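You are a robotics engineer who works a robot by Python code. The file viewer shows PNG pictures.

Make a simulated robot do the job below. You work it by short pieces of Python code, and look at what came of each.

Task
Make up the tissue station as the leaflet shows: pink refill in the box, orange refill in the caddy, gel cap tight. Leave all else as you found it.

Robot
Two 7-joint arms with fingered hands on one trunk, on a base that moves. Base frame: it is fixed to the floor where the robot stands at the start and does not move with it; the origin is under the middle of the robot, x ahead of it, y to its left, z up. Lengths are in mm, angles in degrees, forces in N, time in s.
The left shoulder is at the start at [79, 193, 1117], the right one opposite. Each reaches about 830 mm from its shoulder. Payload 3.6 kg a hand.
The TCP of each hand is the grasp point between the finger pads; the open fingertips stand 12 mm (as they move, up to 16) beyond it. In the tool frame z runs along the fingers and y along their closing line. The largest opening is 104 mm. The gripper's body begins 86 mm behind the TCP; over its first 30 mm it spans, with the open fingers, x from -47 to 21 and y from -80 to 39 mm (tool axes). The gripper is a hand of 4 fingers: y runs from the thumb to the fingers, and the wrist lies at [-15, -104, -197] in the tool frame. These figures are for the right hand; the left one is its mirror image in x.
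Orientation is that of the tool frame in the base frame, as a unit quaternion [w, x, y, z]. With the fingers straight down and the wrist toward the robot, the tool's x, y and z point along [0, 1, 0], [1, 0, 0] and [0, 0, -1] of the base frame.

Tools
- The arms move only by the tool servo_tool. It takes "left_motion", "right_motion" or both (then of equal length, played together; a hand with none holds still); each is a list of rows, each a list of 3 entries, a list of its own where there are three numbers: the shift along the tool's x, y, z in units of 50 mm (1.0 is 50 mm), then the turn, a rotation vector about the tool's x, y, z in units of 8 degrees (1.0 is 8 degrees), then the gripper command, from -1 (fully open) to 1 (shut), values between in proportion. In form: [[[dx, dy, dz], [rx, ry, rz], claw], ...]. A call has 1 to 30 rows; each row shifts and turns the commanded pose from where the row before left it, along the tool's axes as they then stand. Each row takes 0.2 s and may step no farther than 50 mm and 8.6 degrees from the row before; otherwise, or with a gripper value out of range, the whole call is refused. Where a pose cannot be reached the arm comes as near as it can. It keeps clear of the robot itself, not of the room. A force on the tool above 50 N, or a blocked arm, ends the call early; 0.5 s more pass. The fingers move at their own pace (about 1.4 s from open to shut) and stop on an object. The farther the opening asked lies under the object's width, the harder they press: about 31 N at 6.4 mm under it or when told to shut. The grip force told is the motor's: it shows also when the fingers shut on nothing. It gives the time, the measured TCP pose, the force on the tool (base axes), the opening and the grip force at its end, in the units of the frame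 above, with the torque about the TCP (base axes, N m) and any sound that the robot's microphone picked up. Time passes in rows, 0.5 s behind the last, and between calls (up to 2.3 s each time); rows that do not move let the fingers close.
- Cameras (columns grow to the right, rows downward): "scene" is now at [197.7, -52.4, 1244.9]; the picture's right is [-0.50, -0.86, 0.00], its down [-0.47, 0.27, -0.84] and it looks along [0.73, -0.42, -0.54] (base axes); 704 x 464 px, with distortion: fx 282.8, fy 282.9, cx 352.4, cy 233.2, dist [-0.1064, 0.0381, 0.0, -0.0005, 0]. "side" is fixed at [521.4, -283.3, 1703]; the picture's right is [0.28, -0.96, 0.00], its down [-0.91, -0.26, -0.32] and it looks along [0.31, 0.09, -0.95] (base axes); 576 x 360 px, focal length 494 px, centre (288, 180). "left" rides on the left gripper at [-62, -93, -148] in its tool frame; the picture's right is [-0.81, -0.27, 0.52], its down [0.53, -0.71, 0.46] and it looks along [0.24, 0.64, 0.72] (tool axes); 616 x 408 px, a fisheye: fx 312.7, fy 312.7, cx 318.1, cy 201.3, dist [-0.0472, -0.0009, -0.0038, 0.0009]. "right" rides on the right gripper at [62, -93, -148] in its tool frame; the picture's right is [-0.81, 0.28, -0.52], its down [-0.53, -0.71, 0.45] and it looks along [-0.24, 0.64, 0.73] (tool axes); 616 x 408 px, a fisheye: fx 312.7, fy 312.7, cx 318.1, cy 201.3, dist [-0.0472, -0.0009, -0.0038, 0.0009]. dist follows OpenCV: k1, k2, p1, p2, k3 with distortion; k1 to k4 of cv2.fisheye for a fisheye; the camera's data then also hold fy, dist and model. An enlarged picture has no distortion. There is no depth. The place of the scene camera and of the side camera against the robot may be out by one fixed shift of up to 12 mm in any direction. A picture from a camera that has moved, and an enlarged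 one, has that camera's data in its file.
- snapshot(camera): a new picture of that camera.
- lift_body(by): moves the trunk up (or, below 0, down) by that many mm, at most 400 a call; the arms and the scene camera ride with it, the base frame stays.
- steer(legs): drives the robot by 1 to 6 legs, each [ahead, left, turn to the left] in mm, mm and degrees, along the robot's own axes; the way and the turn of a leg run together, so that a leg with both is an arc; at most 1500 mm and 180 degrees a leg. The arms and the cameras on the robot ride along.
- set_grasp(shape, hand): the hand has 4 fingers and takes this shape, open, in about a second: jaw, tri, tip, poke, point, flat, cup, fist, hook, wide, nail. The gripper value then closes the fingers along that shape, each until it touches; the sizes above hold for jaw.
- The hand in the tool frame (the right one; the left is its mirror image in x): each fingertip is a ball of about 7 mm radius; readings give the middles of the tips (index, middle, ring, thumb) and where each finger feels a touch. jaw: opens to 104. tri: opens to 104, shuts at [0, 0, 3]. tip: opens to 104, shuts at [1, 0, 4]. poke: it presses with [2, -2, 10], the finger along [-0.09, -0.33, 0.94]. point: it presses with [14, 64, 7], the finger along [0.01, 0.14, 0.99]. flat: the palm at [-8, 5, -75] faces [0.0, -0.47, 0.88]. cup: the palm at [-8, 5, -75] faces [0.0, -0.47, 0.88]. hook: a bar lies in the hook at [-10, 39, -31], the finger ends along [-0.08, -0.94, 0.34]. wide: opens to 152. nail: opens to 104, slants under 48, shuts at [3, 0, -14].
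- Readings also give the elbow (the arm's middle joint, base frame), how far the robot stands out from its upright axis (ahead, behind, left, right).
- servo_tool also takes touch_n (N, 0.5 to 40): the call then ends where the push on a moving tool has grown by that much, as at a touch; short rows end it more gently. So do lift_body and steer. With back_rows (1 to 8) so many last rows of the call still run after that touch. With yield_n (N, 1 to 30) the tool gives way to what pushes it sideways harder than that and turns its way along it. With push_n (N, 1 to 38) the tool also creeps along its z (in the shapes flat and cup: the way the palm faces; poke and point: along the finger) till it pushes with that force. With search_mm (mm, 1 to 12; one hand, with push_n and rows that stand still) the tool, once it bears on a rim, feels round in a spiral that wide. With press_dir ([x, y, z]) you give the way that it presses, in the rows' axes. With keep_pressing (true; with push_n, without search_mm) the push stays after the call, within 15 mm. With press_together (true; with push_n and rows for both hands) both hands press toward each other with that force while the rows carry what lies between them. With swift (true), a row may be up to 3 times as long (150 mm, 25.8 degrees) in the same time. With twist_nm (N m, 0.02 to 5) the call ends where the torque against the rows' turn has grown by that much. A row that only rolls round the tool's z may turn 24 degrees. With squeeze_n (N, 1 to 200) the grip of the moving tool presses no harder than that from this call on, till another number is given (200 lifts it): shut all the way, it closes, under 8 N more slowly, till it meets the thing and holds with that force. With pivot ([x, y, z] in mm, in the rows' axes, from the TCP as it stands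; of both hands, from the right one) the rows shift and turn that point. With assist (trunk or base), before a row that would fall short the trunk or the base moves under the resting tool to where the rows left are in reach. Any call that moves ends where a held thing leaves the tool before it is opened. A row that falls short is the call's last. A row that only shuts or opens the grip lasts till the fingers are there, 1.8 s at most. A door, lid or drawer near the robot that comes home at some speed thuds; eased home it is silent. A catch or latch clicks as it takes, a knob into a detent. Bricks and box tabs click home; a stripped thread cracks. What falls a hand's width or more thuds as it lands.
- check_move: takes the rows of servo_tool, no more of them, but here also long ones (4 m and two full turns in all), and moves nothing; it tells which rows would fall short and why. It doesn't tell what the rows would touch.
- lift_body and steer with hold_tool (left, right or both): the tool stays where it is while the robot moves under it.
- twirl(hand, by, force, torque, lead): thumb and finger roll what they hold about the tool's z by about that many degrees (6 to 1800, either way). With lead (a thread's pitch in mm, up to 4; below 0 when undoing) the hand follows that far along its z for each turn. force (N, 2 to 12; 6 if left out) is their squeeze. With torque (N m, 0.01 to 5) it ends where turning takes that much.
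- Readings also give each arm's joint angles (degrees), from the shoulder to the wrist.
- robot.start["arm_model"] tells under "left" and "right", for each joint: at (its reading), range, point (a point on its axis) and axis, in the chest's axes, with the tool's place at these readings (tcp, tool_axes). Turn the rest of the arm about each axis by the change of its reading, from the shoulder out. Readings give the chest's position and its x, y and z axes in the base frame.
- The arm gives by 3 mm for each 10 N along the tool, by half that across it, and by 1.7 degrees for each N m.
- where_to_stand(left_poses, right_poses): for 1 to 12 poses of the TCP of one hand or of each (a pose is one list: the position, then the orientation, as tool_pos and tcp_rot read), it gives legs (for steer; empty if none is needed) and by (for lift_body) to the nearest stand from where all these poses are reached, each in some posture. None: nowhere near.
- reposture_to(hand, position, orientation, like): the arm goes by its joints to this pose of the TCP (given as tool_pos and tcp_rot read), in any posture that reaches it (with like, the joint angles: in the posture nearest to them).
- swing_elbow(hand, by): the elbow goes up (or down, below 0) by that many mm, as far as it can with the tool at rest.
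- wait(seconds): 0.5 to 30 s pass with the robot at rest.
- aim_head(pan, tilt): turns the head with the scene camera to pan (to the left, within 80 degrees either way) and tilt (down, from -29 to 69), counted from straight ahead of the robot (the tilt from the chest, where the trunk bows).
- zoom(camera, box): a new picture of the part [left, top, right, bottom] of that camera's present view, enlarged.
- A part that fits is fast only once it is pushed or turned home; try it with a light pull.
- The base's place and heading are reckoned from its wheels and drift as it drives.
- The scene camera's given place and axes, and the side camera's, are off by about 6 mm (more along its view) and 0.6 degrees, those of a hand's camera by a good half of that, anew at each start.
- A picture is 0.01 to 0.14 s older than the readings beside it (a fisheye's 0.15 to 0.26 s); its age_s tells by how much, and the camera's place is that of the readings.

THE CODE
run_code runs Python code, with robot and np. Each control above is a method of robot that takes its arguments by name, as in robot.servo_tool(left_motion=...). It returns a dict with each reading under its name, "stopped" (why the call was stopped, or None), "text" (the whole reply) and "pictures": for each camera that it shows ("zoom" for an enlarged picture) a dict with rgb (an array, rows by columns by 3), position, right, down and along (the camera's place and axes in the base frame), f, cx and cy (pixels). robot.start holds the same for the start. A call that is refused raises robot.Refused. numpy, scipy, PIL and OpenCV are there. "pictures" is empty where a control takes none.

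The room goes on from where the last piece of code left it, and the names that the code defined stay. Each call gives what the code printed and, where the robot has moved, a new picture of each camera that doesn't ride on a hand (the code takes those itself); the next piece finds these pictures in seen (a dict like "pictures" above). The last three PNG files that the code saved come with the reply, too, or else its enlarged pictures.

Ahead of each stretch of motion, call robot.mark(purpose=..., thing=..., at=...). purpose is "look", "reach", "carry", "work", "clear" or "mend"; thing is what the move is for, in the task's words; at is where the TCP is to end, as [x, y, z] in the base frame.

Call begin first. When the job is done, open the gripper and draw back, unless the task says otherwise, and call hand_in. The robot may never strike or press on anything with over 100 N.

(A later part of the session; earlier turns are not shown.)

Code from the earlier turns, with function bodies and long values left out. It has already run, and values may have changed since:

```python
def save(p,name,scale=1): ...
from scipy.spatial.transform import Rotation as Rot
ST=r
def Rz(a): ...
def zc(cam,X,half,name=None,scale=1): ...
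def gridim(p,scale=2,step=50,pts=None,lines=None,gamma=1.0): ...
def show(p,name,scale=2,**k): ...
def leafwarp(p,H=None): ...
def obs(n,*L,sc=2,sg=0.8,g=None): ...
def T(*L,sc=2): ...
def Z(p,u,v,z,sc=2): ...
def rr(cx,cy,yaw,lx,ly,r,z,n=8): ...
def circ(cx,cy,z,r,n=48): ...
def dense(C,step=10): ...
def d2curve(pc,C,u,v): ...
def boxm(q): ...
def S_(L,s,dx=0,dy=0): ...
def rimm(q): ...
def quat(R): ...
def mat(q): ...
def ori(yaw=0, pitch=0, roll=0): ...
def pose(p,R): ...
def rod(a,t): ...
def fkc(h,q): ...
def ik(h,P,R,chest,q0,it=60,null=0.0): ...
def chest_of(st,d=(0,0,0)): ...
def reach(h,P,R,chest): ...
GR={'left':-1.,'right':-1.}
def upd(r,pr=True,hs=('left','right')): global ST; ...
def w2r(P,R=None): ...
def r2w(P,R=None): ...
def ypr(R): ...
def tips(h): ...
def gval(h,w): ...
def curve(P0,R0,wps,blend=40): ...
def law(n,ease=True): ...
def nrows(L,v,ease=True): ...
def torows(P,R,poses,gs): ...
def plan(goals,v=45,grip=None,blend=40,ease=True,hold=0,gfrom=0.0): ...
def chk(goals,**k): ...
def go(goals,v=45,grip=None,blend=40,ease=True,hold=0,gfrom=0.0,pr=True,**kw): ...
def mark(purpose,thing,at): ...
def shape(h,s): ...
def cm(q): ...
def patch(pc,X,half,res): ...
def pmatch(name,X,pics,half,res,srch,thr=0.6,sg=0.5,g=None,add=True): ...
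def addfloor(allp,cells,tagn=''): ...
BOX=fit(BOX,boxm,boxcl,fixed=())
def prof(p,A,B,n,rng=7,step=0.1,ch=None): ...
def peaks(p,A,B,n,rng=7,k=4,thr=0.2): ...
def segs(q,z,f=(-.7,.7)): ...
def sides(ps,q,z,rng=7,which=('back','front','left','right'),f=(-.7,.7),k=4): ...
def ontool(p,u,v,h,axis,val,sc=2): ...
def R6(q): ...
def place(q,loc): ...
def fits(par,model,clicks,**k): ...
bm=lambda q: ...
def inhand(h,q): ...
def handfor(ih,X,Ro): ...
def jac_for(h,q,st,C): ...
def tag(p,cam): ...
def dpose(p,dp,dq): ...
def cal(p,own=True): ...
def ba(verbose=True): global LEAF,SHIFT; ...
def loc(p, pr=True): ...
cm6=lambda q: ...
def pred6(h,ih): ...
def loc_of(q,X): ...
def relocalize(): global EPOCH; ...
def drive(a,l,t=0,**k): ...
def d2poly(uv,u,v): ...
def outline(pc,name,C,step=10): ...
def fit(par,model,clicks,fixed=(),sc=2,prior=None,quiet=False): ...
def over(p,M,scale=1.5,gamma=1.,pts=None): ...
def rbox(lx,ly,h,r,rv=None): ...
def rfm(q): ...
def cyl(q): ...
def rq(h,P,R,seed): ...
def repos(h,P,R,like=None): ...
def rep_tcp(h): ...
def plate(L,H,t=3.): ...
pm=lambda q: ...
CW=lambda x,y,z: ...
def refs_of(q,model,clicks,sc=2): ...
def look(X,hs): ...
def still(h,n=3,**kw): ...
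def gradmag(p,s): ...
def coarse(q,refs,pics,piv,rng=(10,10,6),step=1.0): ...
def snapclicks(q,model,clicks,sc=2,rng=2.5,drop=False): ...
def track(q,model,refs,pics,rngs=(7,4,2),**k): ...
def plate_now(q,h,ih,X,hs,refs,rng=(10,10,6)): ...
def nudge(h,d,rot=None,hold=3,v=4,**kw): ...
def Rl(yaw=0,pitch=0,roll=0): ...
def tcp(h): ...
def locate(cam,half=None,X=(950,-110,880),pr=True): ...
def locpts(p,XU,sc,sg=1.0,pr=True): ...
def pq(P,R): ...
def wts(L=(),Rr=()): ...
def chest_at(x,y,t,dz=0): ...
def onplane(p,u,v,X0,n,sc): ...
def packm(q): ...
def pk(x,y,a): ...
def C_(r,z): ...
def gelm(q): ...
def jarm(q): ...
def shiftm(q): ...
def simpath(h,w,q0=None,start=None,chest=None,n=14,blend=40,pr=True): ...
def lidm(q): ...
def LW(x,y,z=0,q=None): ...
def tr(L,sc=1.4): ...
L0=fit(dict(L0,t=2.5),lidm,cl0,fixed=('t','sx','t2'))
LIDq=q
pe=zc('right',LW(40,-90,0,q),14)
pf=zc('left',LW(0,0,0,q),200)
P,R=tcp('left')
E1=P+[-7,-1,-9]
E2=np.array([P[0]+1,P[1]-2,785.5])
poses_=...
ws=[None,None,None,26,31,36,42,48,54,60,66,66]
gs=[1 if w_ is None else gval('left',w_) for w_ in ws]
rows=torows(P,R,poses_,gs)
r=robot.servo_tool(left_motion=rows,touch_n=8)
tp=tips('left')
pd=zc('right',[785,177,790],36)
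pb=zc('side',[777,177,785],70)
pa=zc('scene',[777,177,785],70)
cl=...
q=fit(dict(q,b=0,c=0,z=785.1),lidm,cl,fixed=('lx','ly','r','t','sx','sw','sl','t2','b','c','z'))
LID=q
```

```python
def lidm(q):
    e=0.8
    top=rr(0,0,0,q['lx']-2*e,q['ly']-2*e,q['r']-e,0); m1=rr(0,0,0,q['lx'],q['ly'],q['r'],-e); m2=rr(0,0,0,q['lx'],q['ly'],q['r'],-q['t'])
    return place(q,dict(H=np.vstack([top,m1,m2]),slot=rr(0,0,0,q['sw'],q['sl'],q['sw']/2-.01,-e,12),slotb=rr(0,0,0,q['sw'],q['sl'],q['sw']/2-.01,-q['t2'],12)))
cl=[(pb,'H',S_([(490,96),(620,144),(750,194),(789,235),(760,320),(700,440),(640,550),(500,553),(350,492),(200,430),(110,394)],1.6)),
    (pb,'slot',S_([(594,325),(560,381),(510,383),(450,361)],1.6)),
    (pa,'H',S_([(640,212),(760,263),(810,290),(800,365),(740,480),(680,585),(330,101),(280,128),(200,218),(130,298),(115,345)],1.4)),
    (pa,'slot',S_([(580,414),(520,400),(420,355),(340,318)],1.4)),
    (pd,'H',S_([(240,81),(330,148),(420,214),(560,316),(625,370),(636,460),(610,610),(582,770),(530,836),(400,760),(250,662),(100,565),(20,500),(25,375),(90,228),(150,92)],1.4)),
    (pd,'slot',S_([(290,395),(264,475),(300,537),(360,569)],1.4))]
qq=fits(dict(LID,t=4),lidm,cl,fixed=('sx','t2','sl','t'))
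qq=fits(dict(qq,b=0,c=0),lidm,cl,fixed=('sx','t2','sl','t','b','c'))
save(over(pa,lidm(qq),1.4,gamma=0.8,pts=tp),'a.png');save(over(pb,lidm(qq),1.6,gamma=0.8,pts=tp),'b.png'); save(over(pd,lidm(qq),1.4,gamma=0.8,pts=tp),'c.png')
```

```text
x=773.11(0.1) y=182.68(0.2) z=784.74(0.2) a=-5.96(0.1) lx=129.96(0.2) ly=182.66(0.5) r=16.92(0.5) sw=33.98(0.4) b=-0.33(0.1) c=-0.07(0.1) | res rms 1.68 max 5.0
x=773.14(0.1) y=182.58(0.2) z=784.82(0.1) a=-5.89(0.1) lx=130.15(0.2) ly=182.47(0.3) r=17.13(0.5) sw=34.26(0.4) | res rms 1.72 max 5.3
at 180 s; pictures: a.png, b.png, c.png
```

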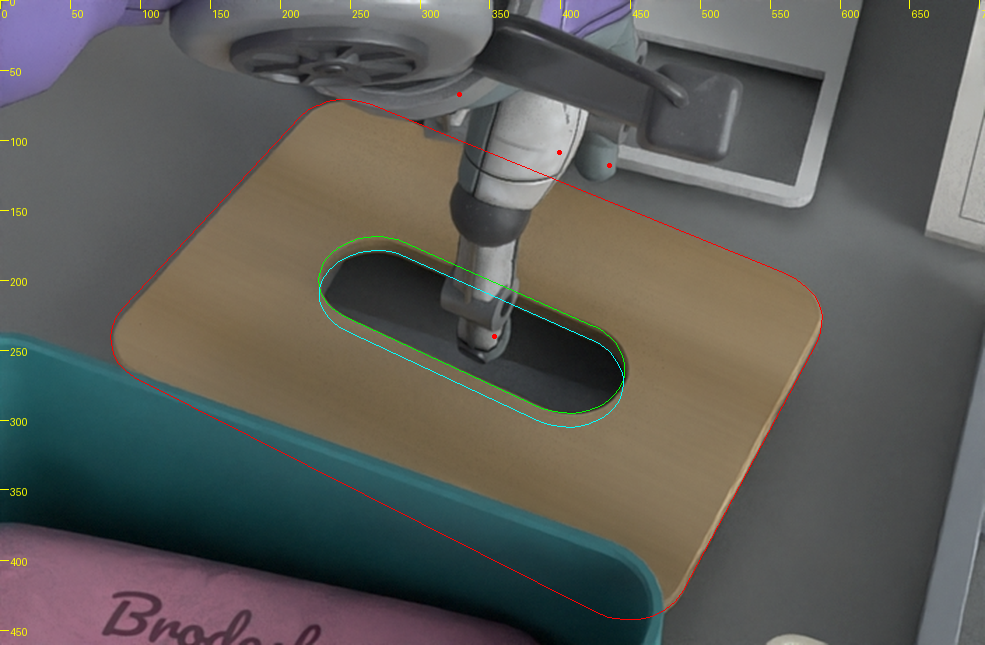

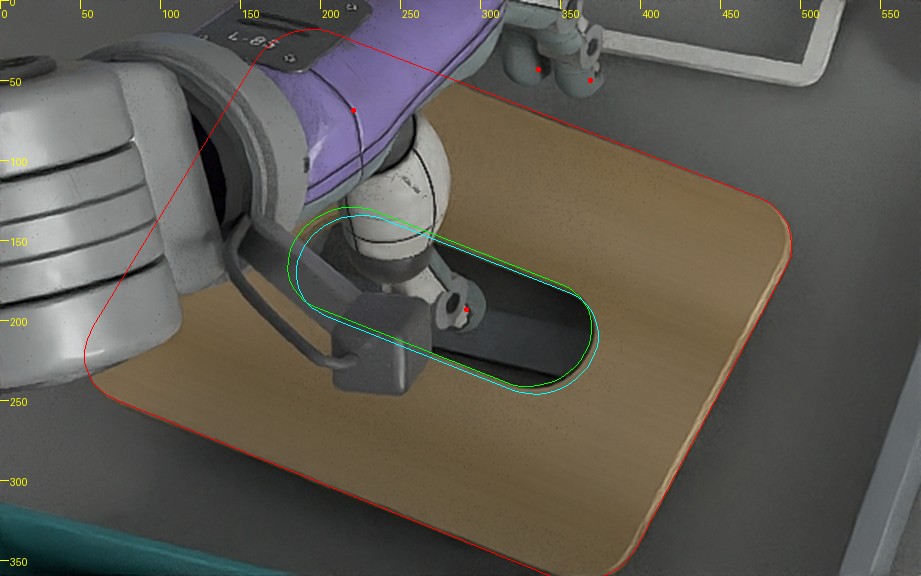

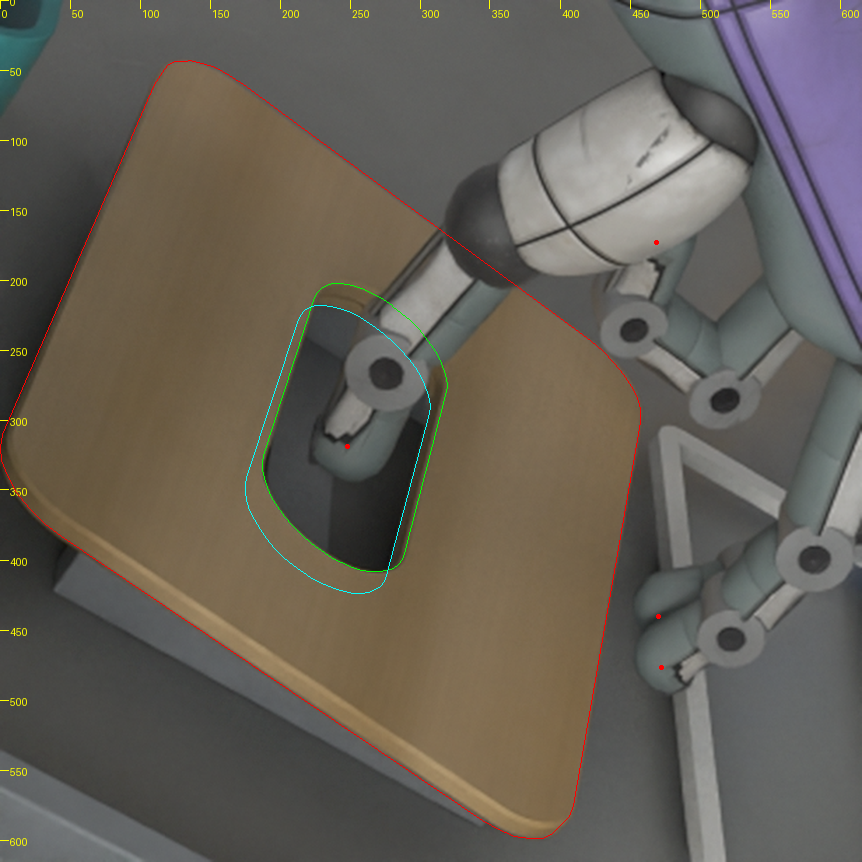

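```python
LID=dict(qq,y=182.2,ly=180.8)
P,R=tcp('left'); Rn=ori(-5.9,2.3,0)
mark('mend','wooden lid',[813.9,178.3,786.5])
rows=torows(P,R,[(P+[0,0,0.2],Rot.from_matrix(R).as_matrix()@Rot.from_rotvec(0.5*Rot.from_matrix(R.T@Rn).as_rotvec()).as_matrix()),(P+[0.3,-0.3,0.4],Rn),(P+[0.3,-0.3,0.4],Rn)],[gval('left',60),gval('left',55),gval('left',55)])
r=robot.servo_tool(left_motion=rows); GR['left']=gval('left',55); upd(r,True,['left']); print(ST['left_fingertips']); tp=tips('left'); print(tp)
pd=zc('right',[815,177,790],25); pb=zc('side',[815,177,785],48); pa=zc('scene',[815,177,785],58)
save(over(pa,lidm(LID),1.4,gamma=0.8,pts=tp),'a.png');save(over(pb,lidm(LID),1.4,gamma=0.8,pts=tp),'b.png'); save(over(pd,lidm(LID),1.4,gamma=0.8,pts=tp),'c.png')
```

```text
> left joints allow a turn about the tool's z of: [20.0, -130.0]
left P [813.3 176.1 785.1] ypr [-6.11, 2.36, -0.12] F [-0.2, 0.3, -0.1] M [0.02, 0.01, 0.02] w 53.9 g 0.1 q [112, 48, -101, 97, 44, -48, 64] el [506, 399, 1070]
[[-8.4, 34.3, 4.0], [8.2, 34.1, 3.8], [25.1, -7.8, -56.1], [-0.4, -33.5, 3.3]]
[[846.6 164.1 782.5]
 [848.2 180.6 782.7]
 [805.9 202.3 840.8]
 [780.1 179.2 780.4]]
at 181 s; pictures: scene, side, a.png, b.png, c.png
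```

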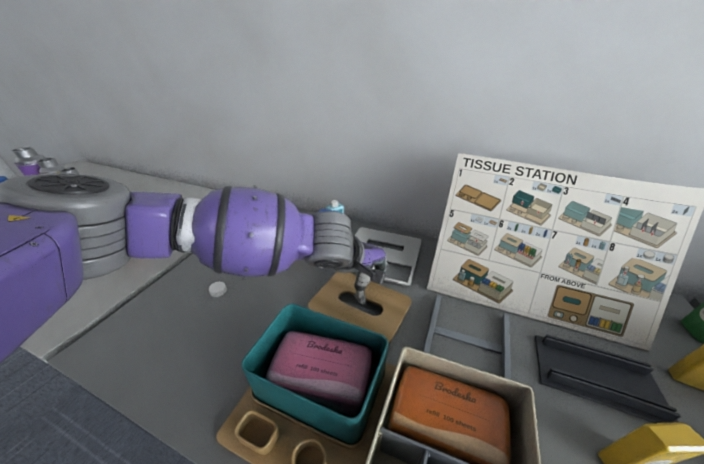

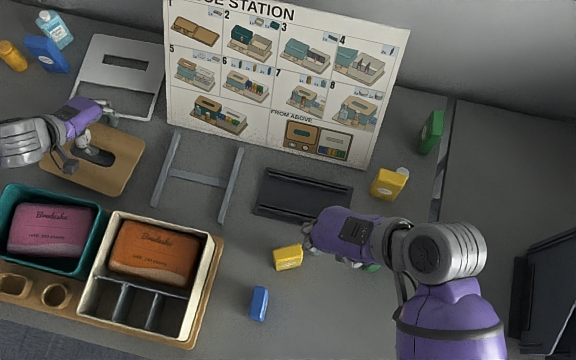

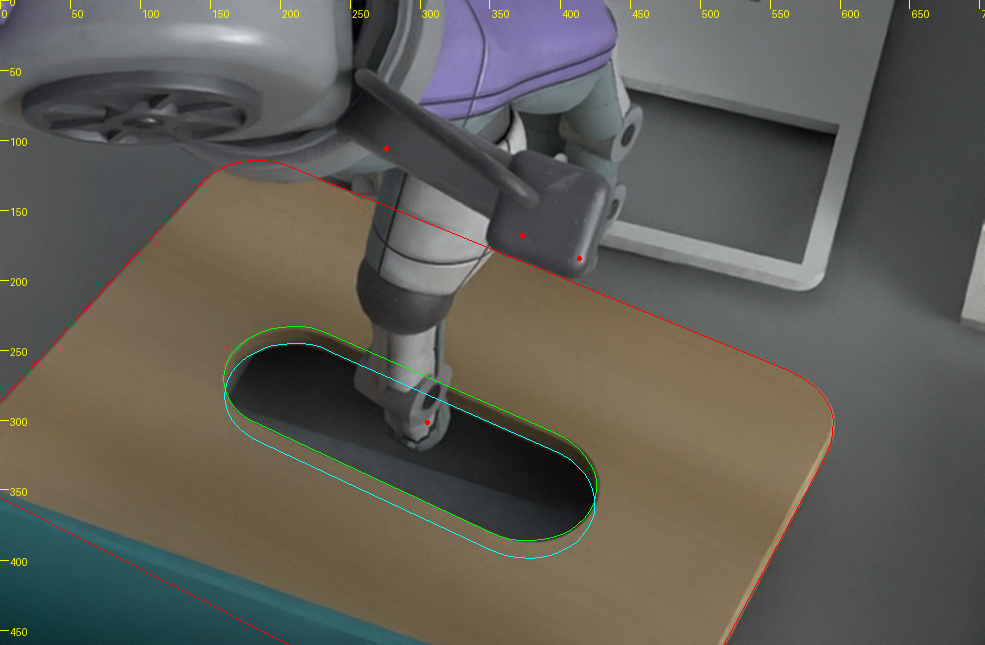

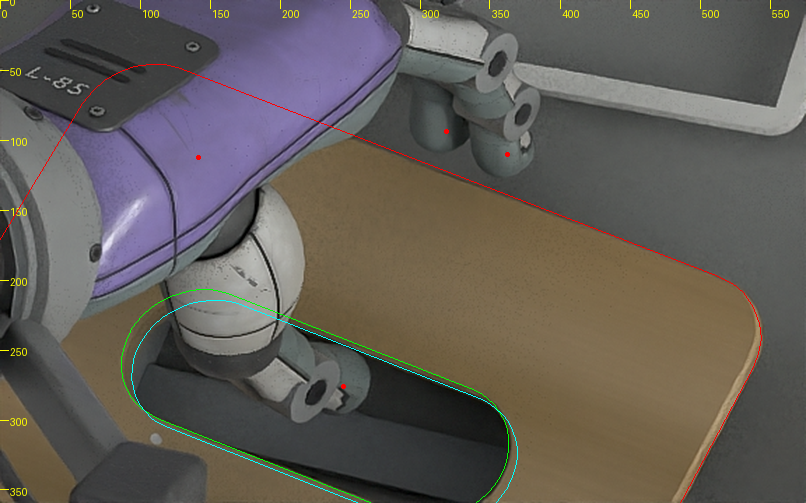

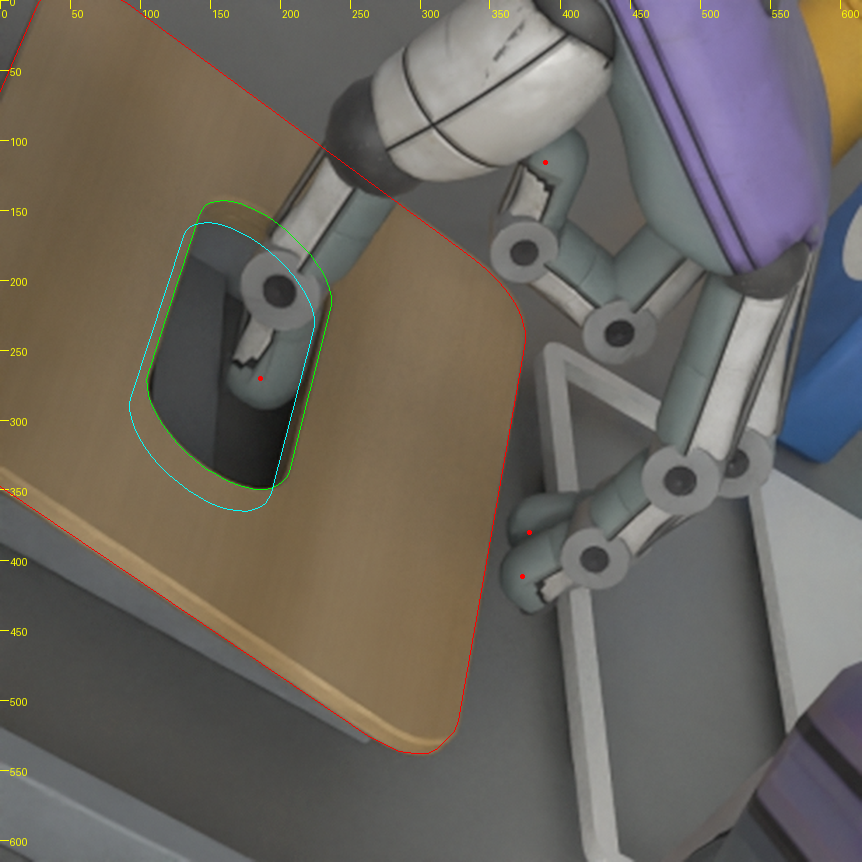

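```python
r=robot.servo_tool(left_motion=[[[0,0,0],[0,0,0],1]],squeeze_n=8); GR['left']=1; upd(r,True,['left']); print(ST['left_fingertips'])
r=robot.wait(seconds=0.6); upd(r,True,['left']); print(ST['left_fingertips']); tp=tips('left')
pd=zc('right',[790,177,790],32); pb=zc('side',[780,177,785],66); pa=zc('scene',[780,177,785],66)
save(over(pa,lidm(LID),1.4,gamma=0.8,pts=tp),'a.png');save(over(pb,lidm(LID),1.6,gamma=0.8,pts=tp),'b.png'); save(over(pd,lidm(LID),1.4,gamma=0.8,pts=tp),'c.png')
```

```text
> left joints allow a turn about the tool's z of: [20.0, -130.0]
left P [813.4 176.6 784.9] ypr [-6.11, 2.27, -0.04] F [-0.7, -1.2, 0.4] M [-0.02, 0.01, -0.01] w 44.5 g 7.8 q [112, 48, -101, 97, 44, -48, 64] el [506, 399, 1070]
    left_mean force [-0.23, 0.16, 0.27]
    left_touch [[-9.5, 24.2, 4.2], [9.0, 24.1, 3.6], None, [-0.1, -24.9, 2.9]]
[[-9.0, 28.7, 4.1], [9.0, 29.3, 3.3], [25.3, -7.3, -60.5], [-0.6, -30.7, 3.2]]
left P [813.4 176.4 785.1] ypr [-5.95, 2.27, -0.04] F [-0.2, -0.8, -0.5] M [0.03, 0.03, -0.01] w 43.1 g 8.3 q [112, 48, -101, 97, 44, -48, 64] el [506, 399, 1070]
    left_mean force [0.24, 0.31, -0.04]
    left_touch [[-9.0, 23.9, 4.0], [8.2, 23.4, 3.5], None, [-0.5, -24.7, 2.1]]
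[[-8.4, 28.8, 3.9], [9.0, 29.3, 3.3], [25.9, -5.5, -65.2], [-0.6, -30.7, 3.2]]
at 183 s; pictures: scene, side, a.png, b.png, c.png
```

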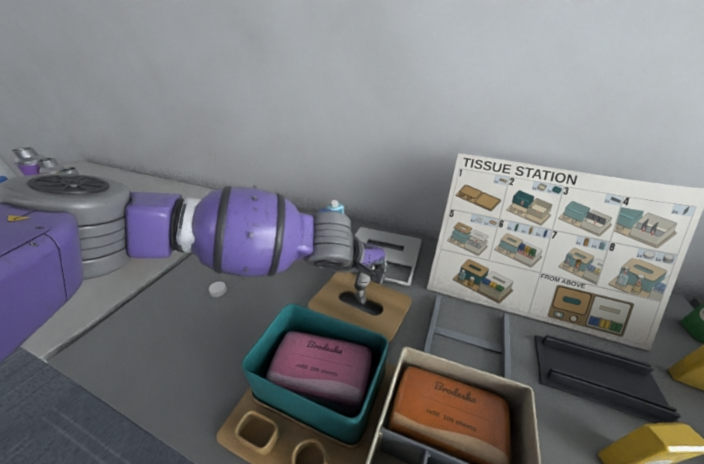

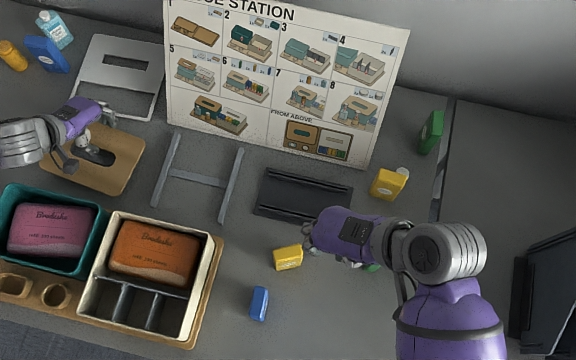

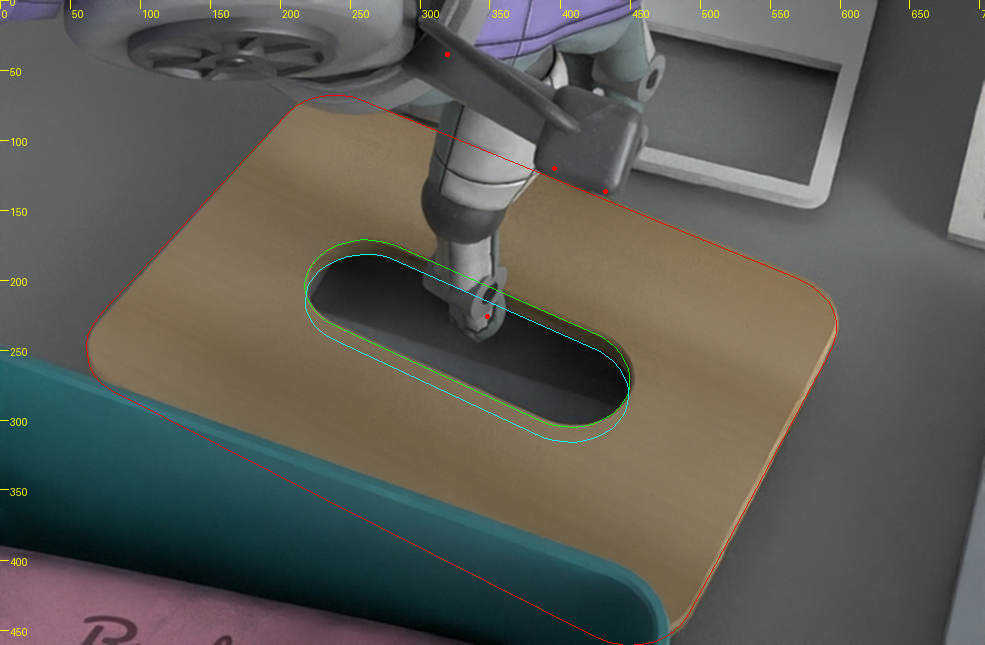

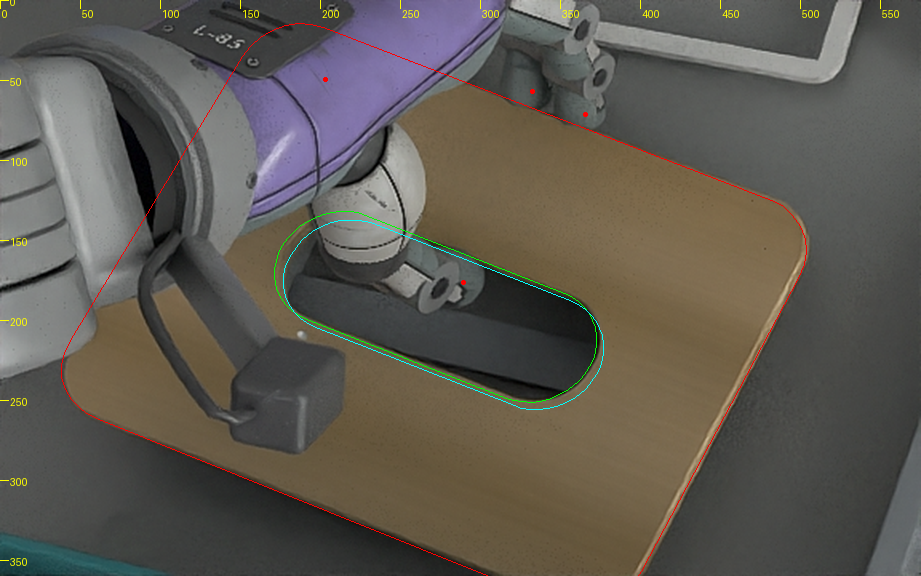

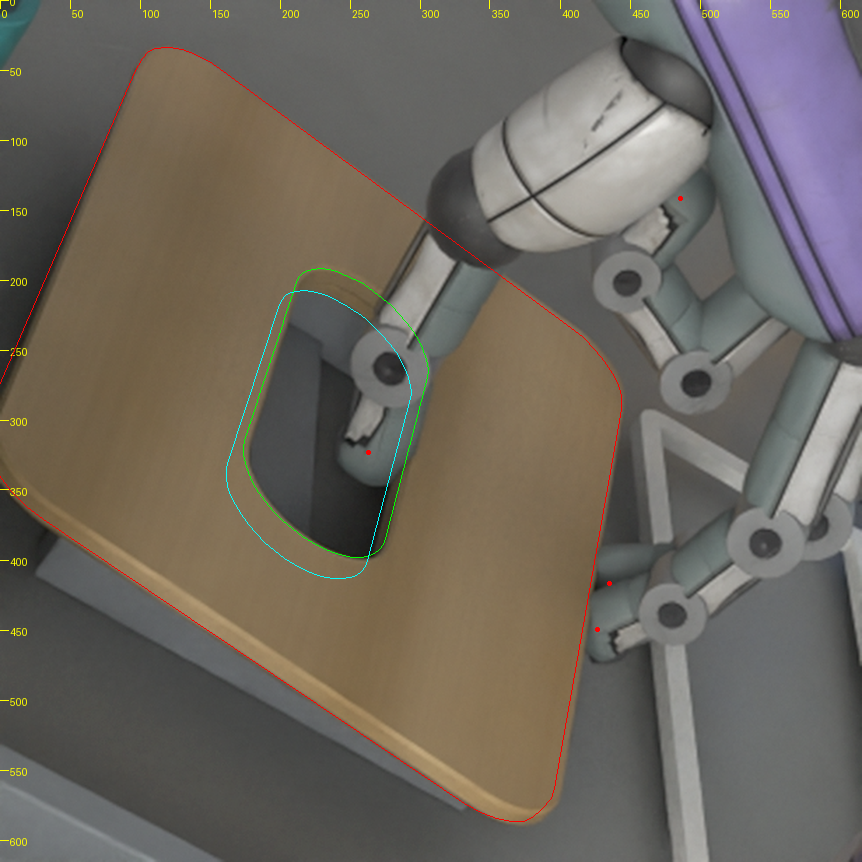

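```python
IHL=inhand('left',LID)
P,R=tcp('left')
mark('carry','wooden lid',[641,177,866])
r=go({'left':[(P+[0,0,15],R)]},v=8,hold=3); print(ST['left_fingertips']); tp=tips('left')
q=dict(LID); q.update(pred6('left',IHL))
pd=zc('right',[780,177,800],36); pb=zc('side',[780,177,800],70); pa=zc('scene',[780,177,800],70)
save(over(pa,lidm(q),1.4,gamma=0.8,pts=tp),'a.png');save(over(pb,lidm(q),1.6,gamma=0.8,pts=tp),'b.png'); save(over(pd,lidm(q),1.4,gamma=0.8,pts=tp),'c.png')
```

```text
> left joints allow a turn about the tool's z of: [20.0, -140.0]
left P [812.7 175.2 800.9] ypr [-5.95, 2.36, -0.12] F [0.7, 0.2, -1.6] M [0.0, -0.05, 0.0] w 42.7 g 7.7 q [114, 48, -102, 98, 46, -49, 64] el [506, 403, 1078]
    left_mean force [0.13, 0.0, -0.95]
    left_touch [[-7.6, 23.0, 3.6], [9.2, 22.7, 3.9], None, [-0.5, -25.2, 2.9]]
[[-8.4, 28.8, 3.9], [9.0, 29.3, 3.3], [25.9, -5.5, -65.2], [-0.3, -31.1, 2.8]]
at 184 s; pictures: scene, side, a.png, b.png, c.png
```

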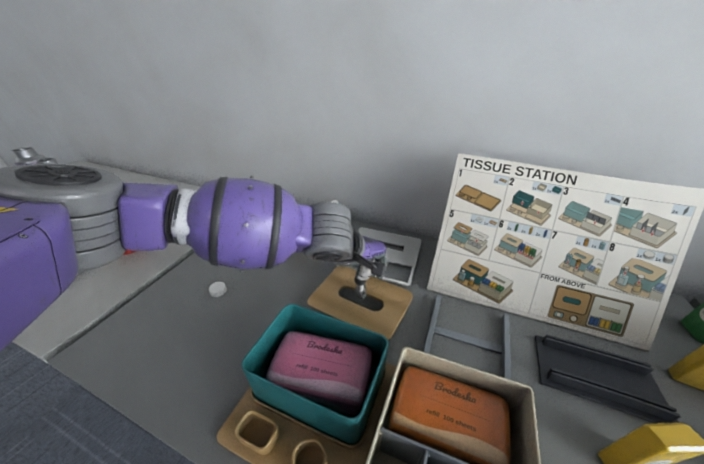

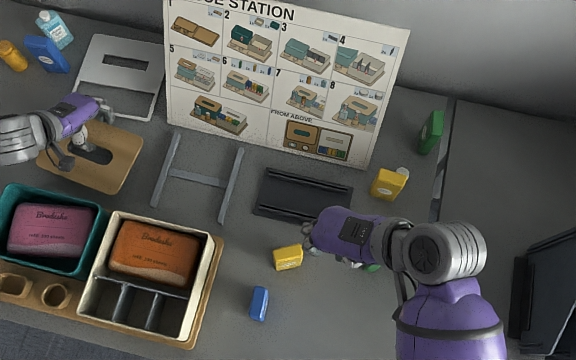

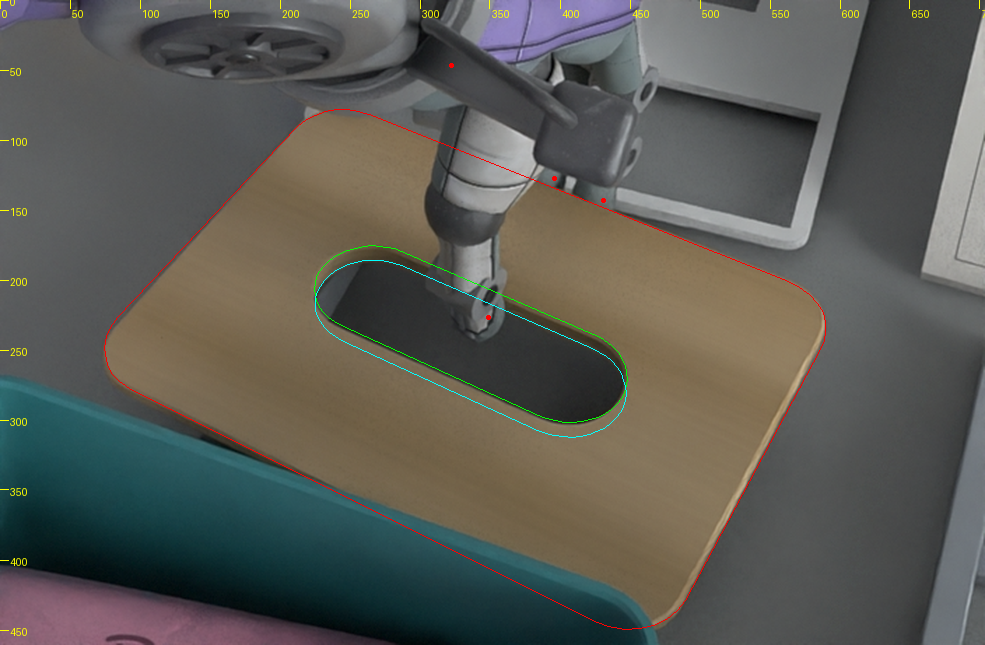

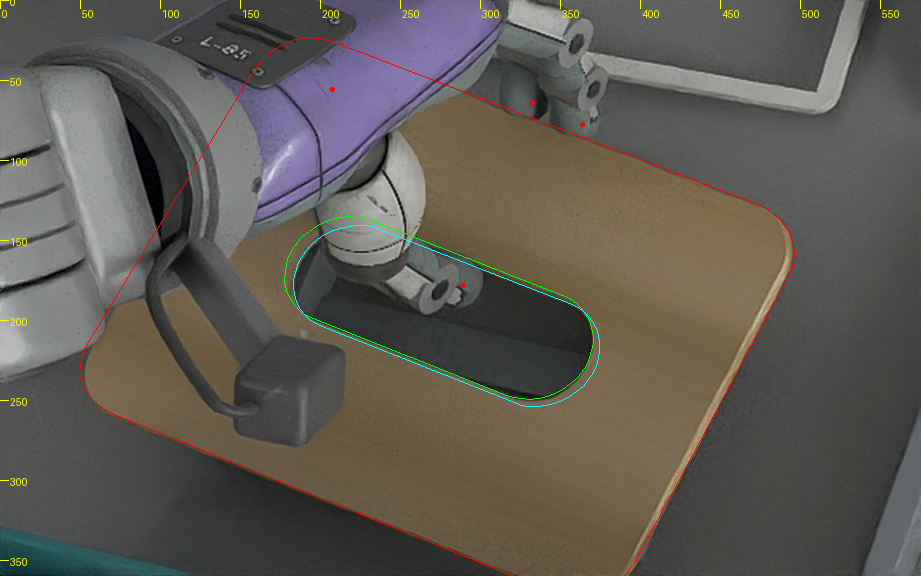

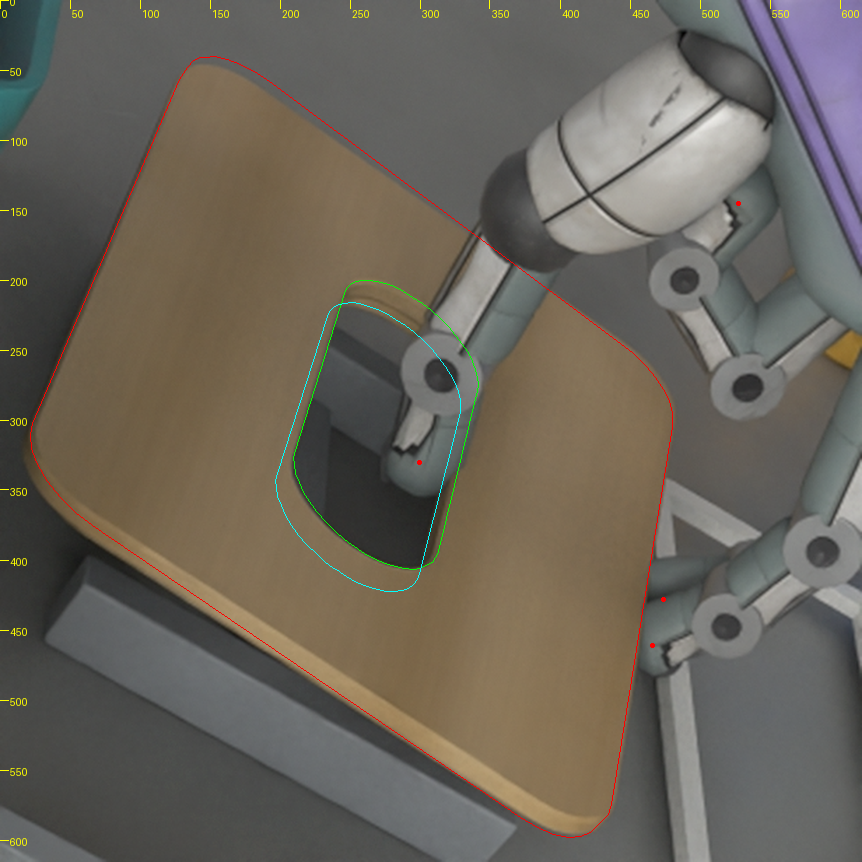

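```python
P,R=tcp('left')
Ph,Rh=handfor(IHL,[BOX['x'],BOX['y'],875],Rz(BOX['a'])); print(Ph,ypr(Rh))
w=[(np.array([P[0]-5,P[1],892.]),None),(Ph+[15,0,14],Rh),(Ph,Rh)]
chk({'left':w+[(Ph-[0,0,11],Rh)]})
r=go({'left':w},v=30,blend=25,hold=1); print(ST['left_fingertips']); tp=tips('left')
q=dict(LID); q.update(pred6('left',IHL))
Xb=[600,176,870]
pd=zc('right',Xb,65); pb=zc('side',Xb,70); pa=zc('scene',Xb,100)
M=dict(lidm(q)); M.pop('slotb'); M['box']=boxm(BOX)[list(boxm(BOX))[0]]
save(over(pa,M,1.4,gamma=0.8),'a.png');save(over(pb,M,1.6,gamma=0.8),'b.png'); save(over(pd,M,1.4,gamma=0.8),'c.png')
```

```text
[640.9 175.4 875.3] [1.84, 2.27, -0.04]
9 rows: every row is in reach
left fingertips at the last pose, as now bent (base frame): [[668.0, 169.0, 860.0], [668.0, 186.0, 860.0], [631.0, 201.0, 927.0], [608.0, 175.0, 858.0]]
  > left joints allow a turn about the tool's z of: [240.0, -90.0]
left P [642.4 178.1 875.9] ypr [1.67, 2.02, -0.11] F [-0.9, 0.5, -2.0] M [-0.01, -0.06, -0.04] w 42.7 g 7.7 q [122, 67, -102, 142, 42, -77, 85] el [434, 460, 1108]
    left_touch [[-7.7, 22.5, 4.8], [8.4, 22.5, 3.2], None, [0.3, -25.3, 2.8]]
[[-8.3, 28.0, 4.1], [9.0, 29.3, 3.3], [25.9, -5.5, -65.2], [-0.3, -31.1, 2.8]]
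at 186 s; pictures: scene, side, a.png, b.png, c.png
```

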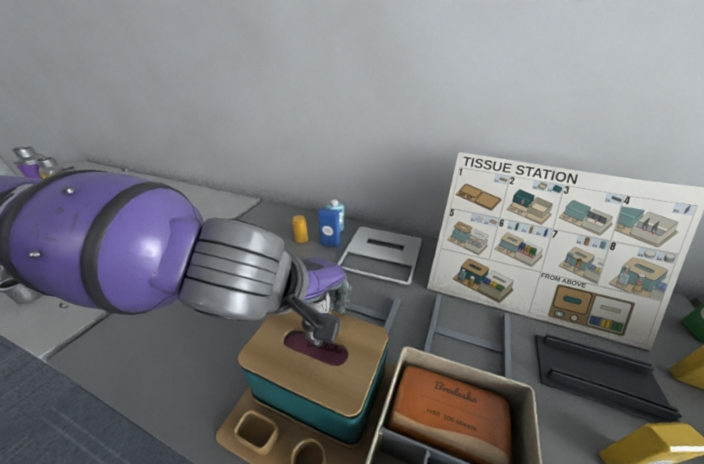

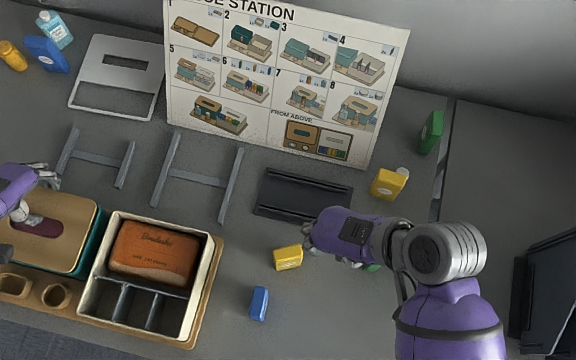

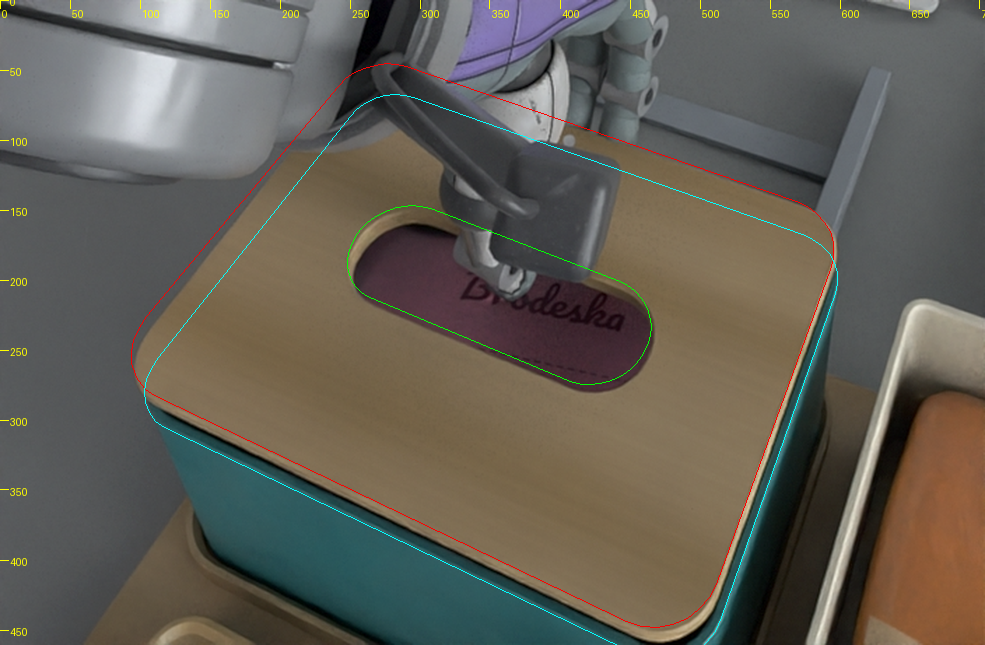

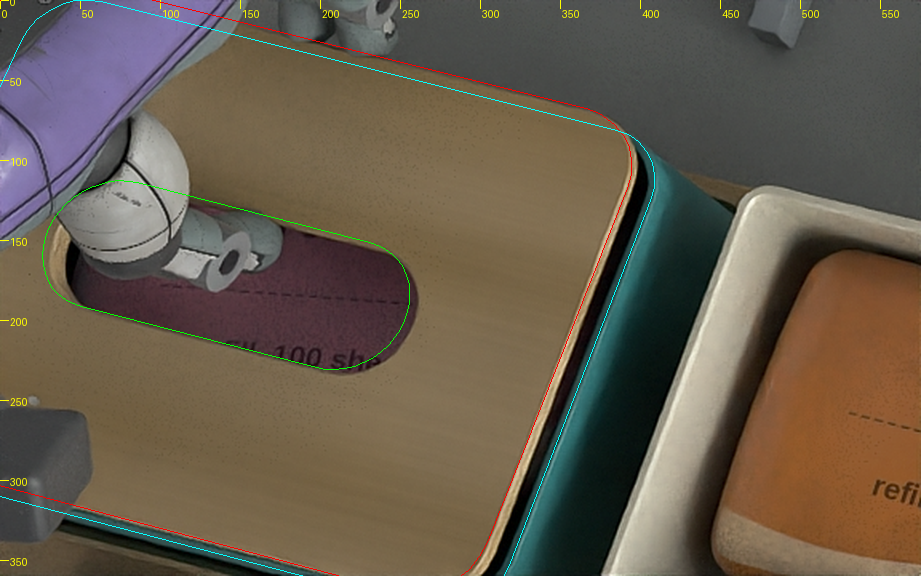

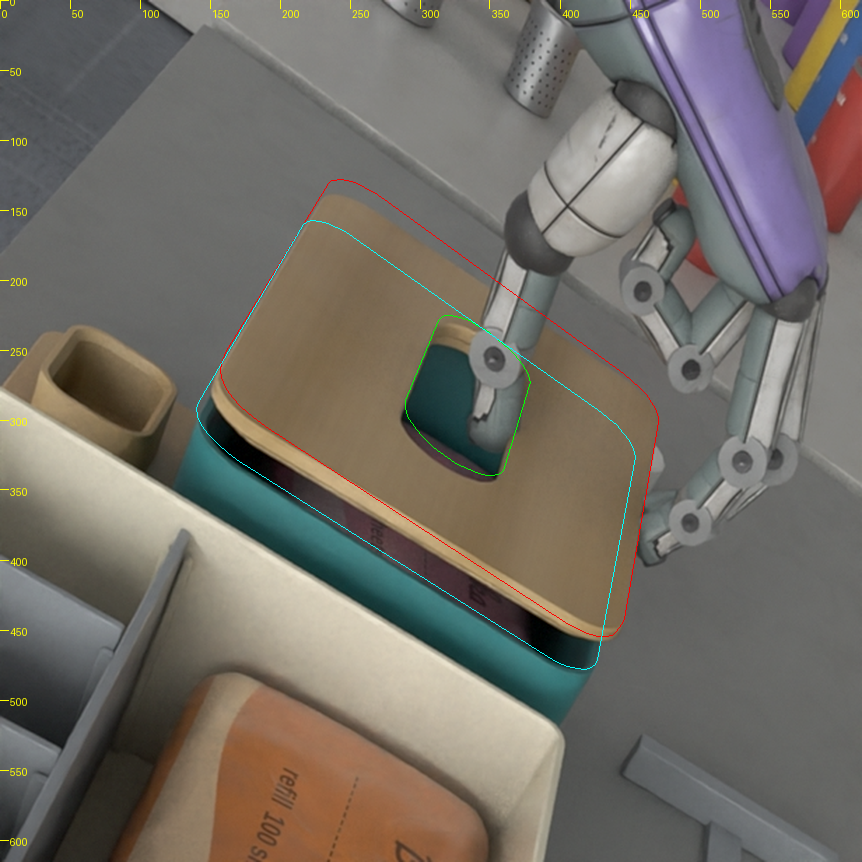

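```python
cl=[(pb,'H',S_([(300,40),(420,68),(560,103),(625,135),(625,215),(580,340),(530,470),(490,560),(110,517),(200,540),(290,563)],1.6)),
    (pb,'slot',S_([(417,300),(390,358),(340,375),(250,353),(130,321)],1.6)),
    (pa,'H',S_([(670,151),(780,194),(830,225),(815,320),(770,460),(725,590),(690,634),(560,596),(400,521),(250,452),(160,408),(138,360),(200,272),(270,183)],1.4)),
    (pa,'slot',S_([(652,340),(600,393),(520,367),(430,328),(370,301)],1.4))]
q=fits(dict(q,y=q['y']-2),lidm,cl,fixed=('lx','ly','r','t','sx','sw','sl','t2'))
print('lid-box',q['x']-BOX['x'],q['y']-BOX['y'],q['a']-BOX['a'])
LIDq=q; LREF=refs_of(q,lidm,cl)
M=dict(lidm(q)); M.pop('slotb'); M.update(boxm(BOX)); print(list(M))
save(over(pa,M,1.4,gamma=0.8),'a.png');save(over(pb,M,1.6,gamma=0.8),'b.png'); save(over(pd,M,1.4,gamma=0.8),'c.png')
```

```text
x=601.11(0.1) y=176.95(0.1) z=874.01(0.3) a=2.04(0.1) b=-2.34(0.3) c=0.12(0.2) | res rms 1.04 max 4.3
lid-box 0.9149102699196874 1.245533977913425 0.13919196872053963
['H', 'slot', 'top', 'inn', 'bot']
at 186 s; pictures: a.png, b.png, c.png
```

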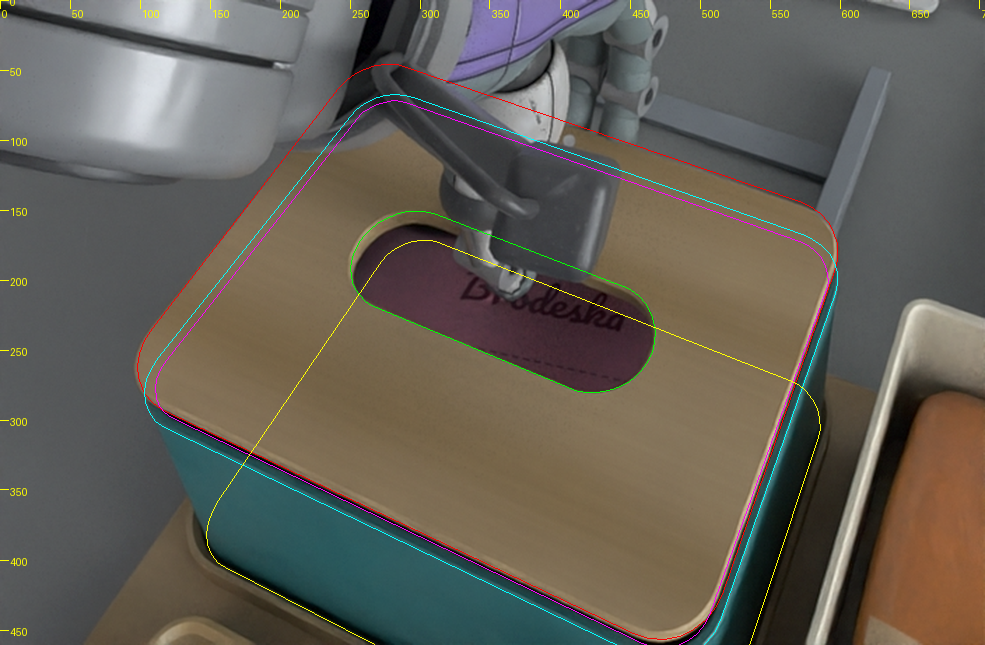

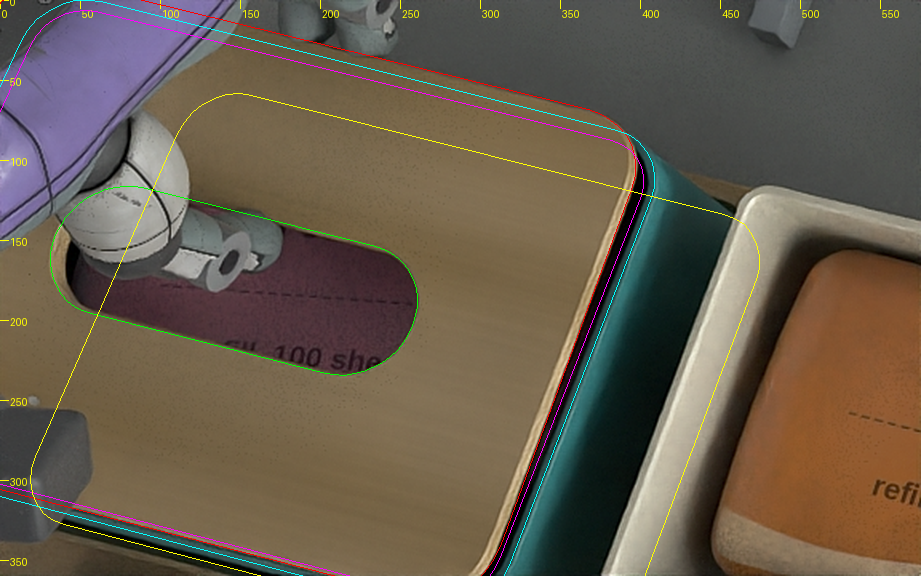

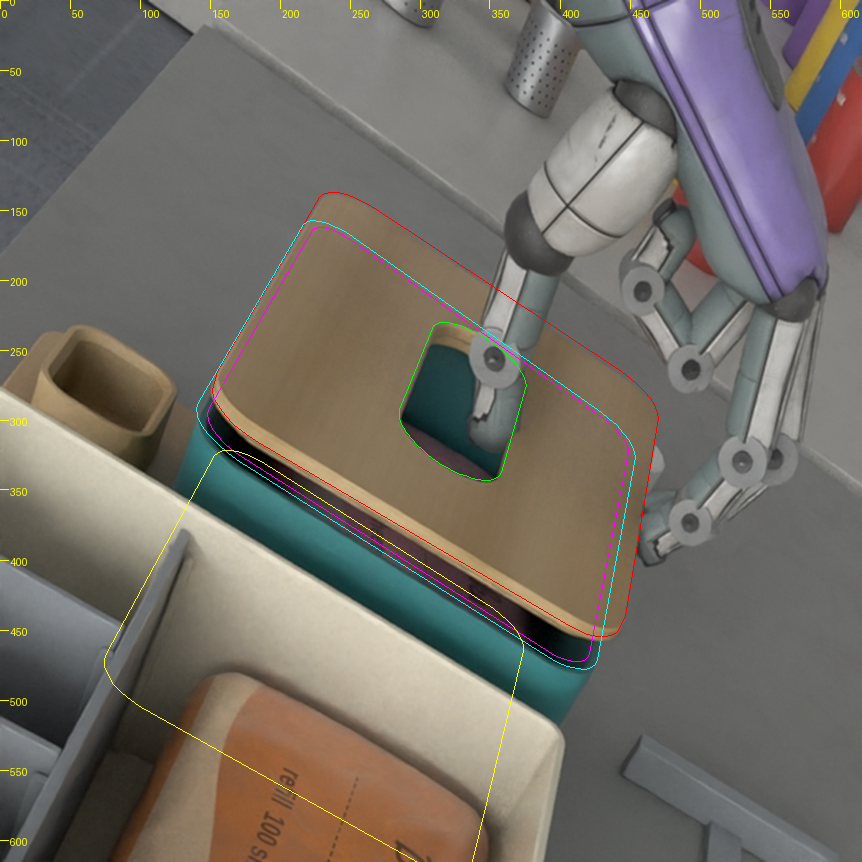

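```python
def relrows(h,steps,g=None):
    # steps: list of (cumulative world shift, cumulative world rotation)
    P,R=tcp(h); return torows(P,R,[(P+np.array(d,float),(Q if Q is not None else np.eye(3))@R) for d,Q in steps],[GR[h] if g is None else g]*len(steps))
Q=Rot.from_euler('y',2.0,degrees=True).as_matrix()
Qh=Rot.from_euler('y',1.0,degrees=True).as_matrix()
st=[((-0.6,-0.9,-1.0),Qh),((-1.0,-1.4,-2.5),Q)]+[((-1.0,-1.4,-z),Q) for z in (4.5,6.5,8.5,10.5,12)]+[((-1.0,-1.4,-12),Q)]*2
r=robot.servo_tool(left_motion=relrows('left',st),touch_n=3.5); upd(r,True,['left']); print(ST['left_fingertips'])
pd=zc('right',Xb,55); pb=zc('side',Xb,70); pa=zc('scene',[600,176,860],100)
q=dict(LIDq,x=BOX['x'],y=BOX['y'],z=865,b=0,c=0)
q=track(q,lidm,LREF,[pa,pb],rngs=(8,4,2),fixed=('lx','ly','r','t','sx','sw','sl','t2'))
M=dict(lidm(q)); M.pop('slotb')
save(over(pa,M,1.4,gamma=0.8),'a.png');save(over(pb,{},1.6,gamma=0.8),'b.png'); save(over(pd,{},1.4,gamma=0.8),'c.png')
```

```text
STOPPED: stopped in row 9 (left hand): the force on the tool changed by as much as was asked; the commanded pose now lies on the row's line, as far along as the tool got
  > left joints allow a turn about the tool's z of: [240.0, -90.0]
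  > stopped in row 9 (left hand): the force on the tool changed by as much as was asked; the commanded pose now lies on the row's line, as far along as the tool got
left P [640.8 175.  864.2] ypr [1.51, 0.24, 0.08] F [1.6, 0.2, 1.1] M [-0.01, -0.09, 0.01] w 42.5 g 7.9 q [121, 65, -102, 141, 42, -76, 85] el [440, 454, 1104]
    left_mean force [1.02, 0.7, 2.24]
    left_touch [[-7.1, 24.0, 4.6], [8.6, 23.8, 3.6], None, [0.4, -25.1, 3.2]]
[[-8.3, 28.0, 4.1], [9.0, 29.3, 3.3], [25.9, -5.5, -65.2], [1.0, -29.5, 2.8]]
x=600.52(0.1) y=174.77(0.1) z=864.02(0.3) a=1.60(0.1) b=-0.12(0.3) c=0.05(0.2) | res rms 0.62 max 1.4
edges found 32 of 32
at 189 s; pictures: scene, side, a.png, b.png, c.png
```

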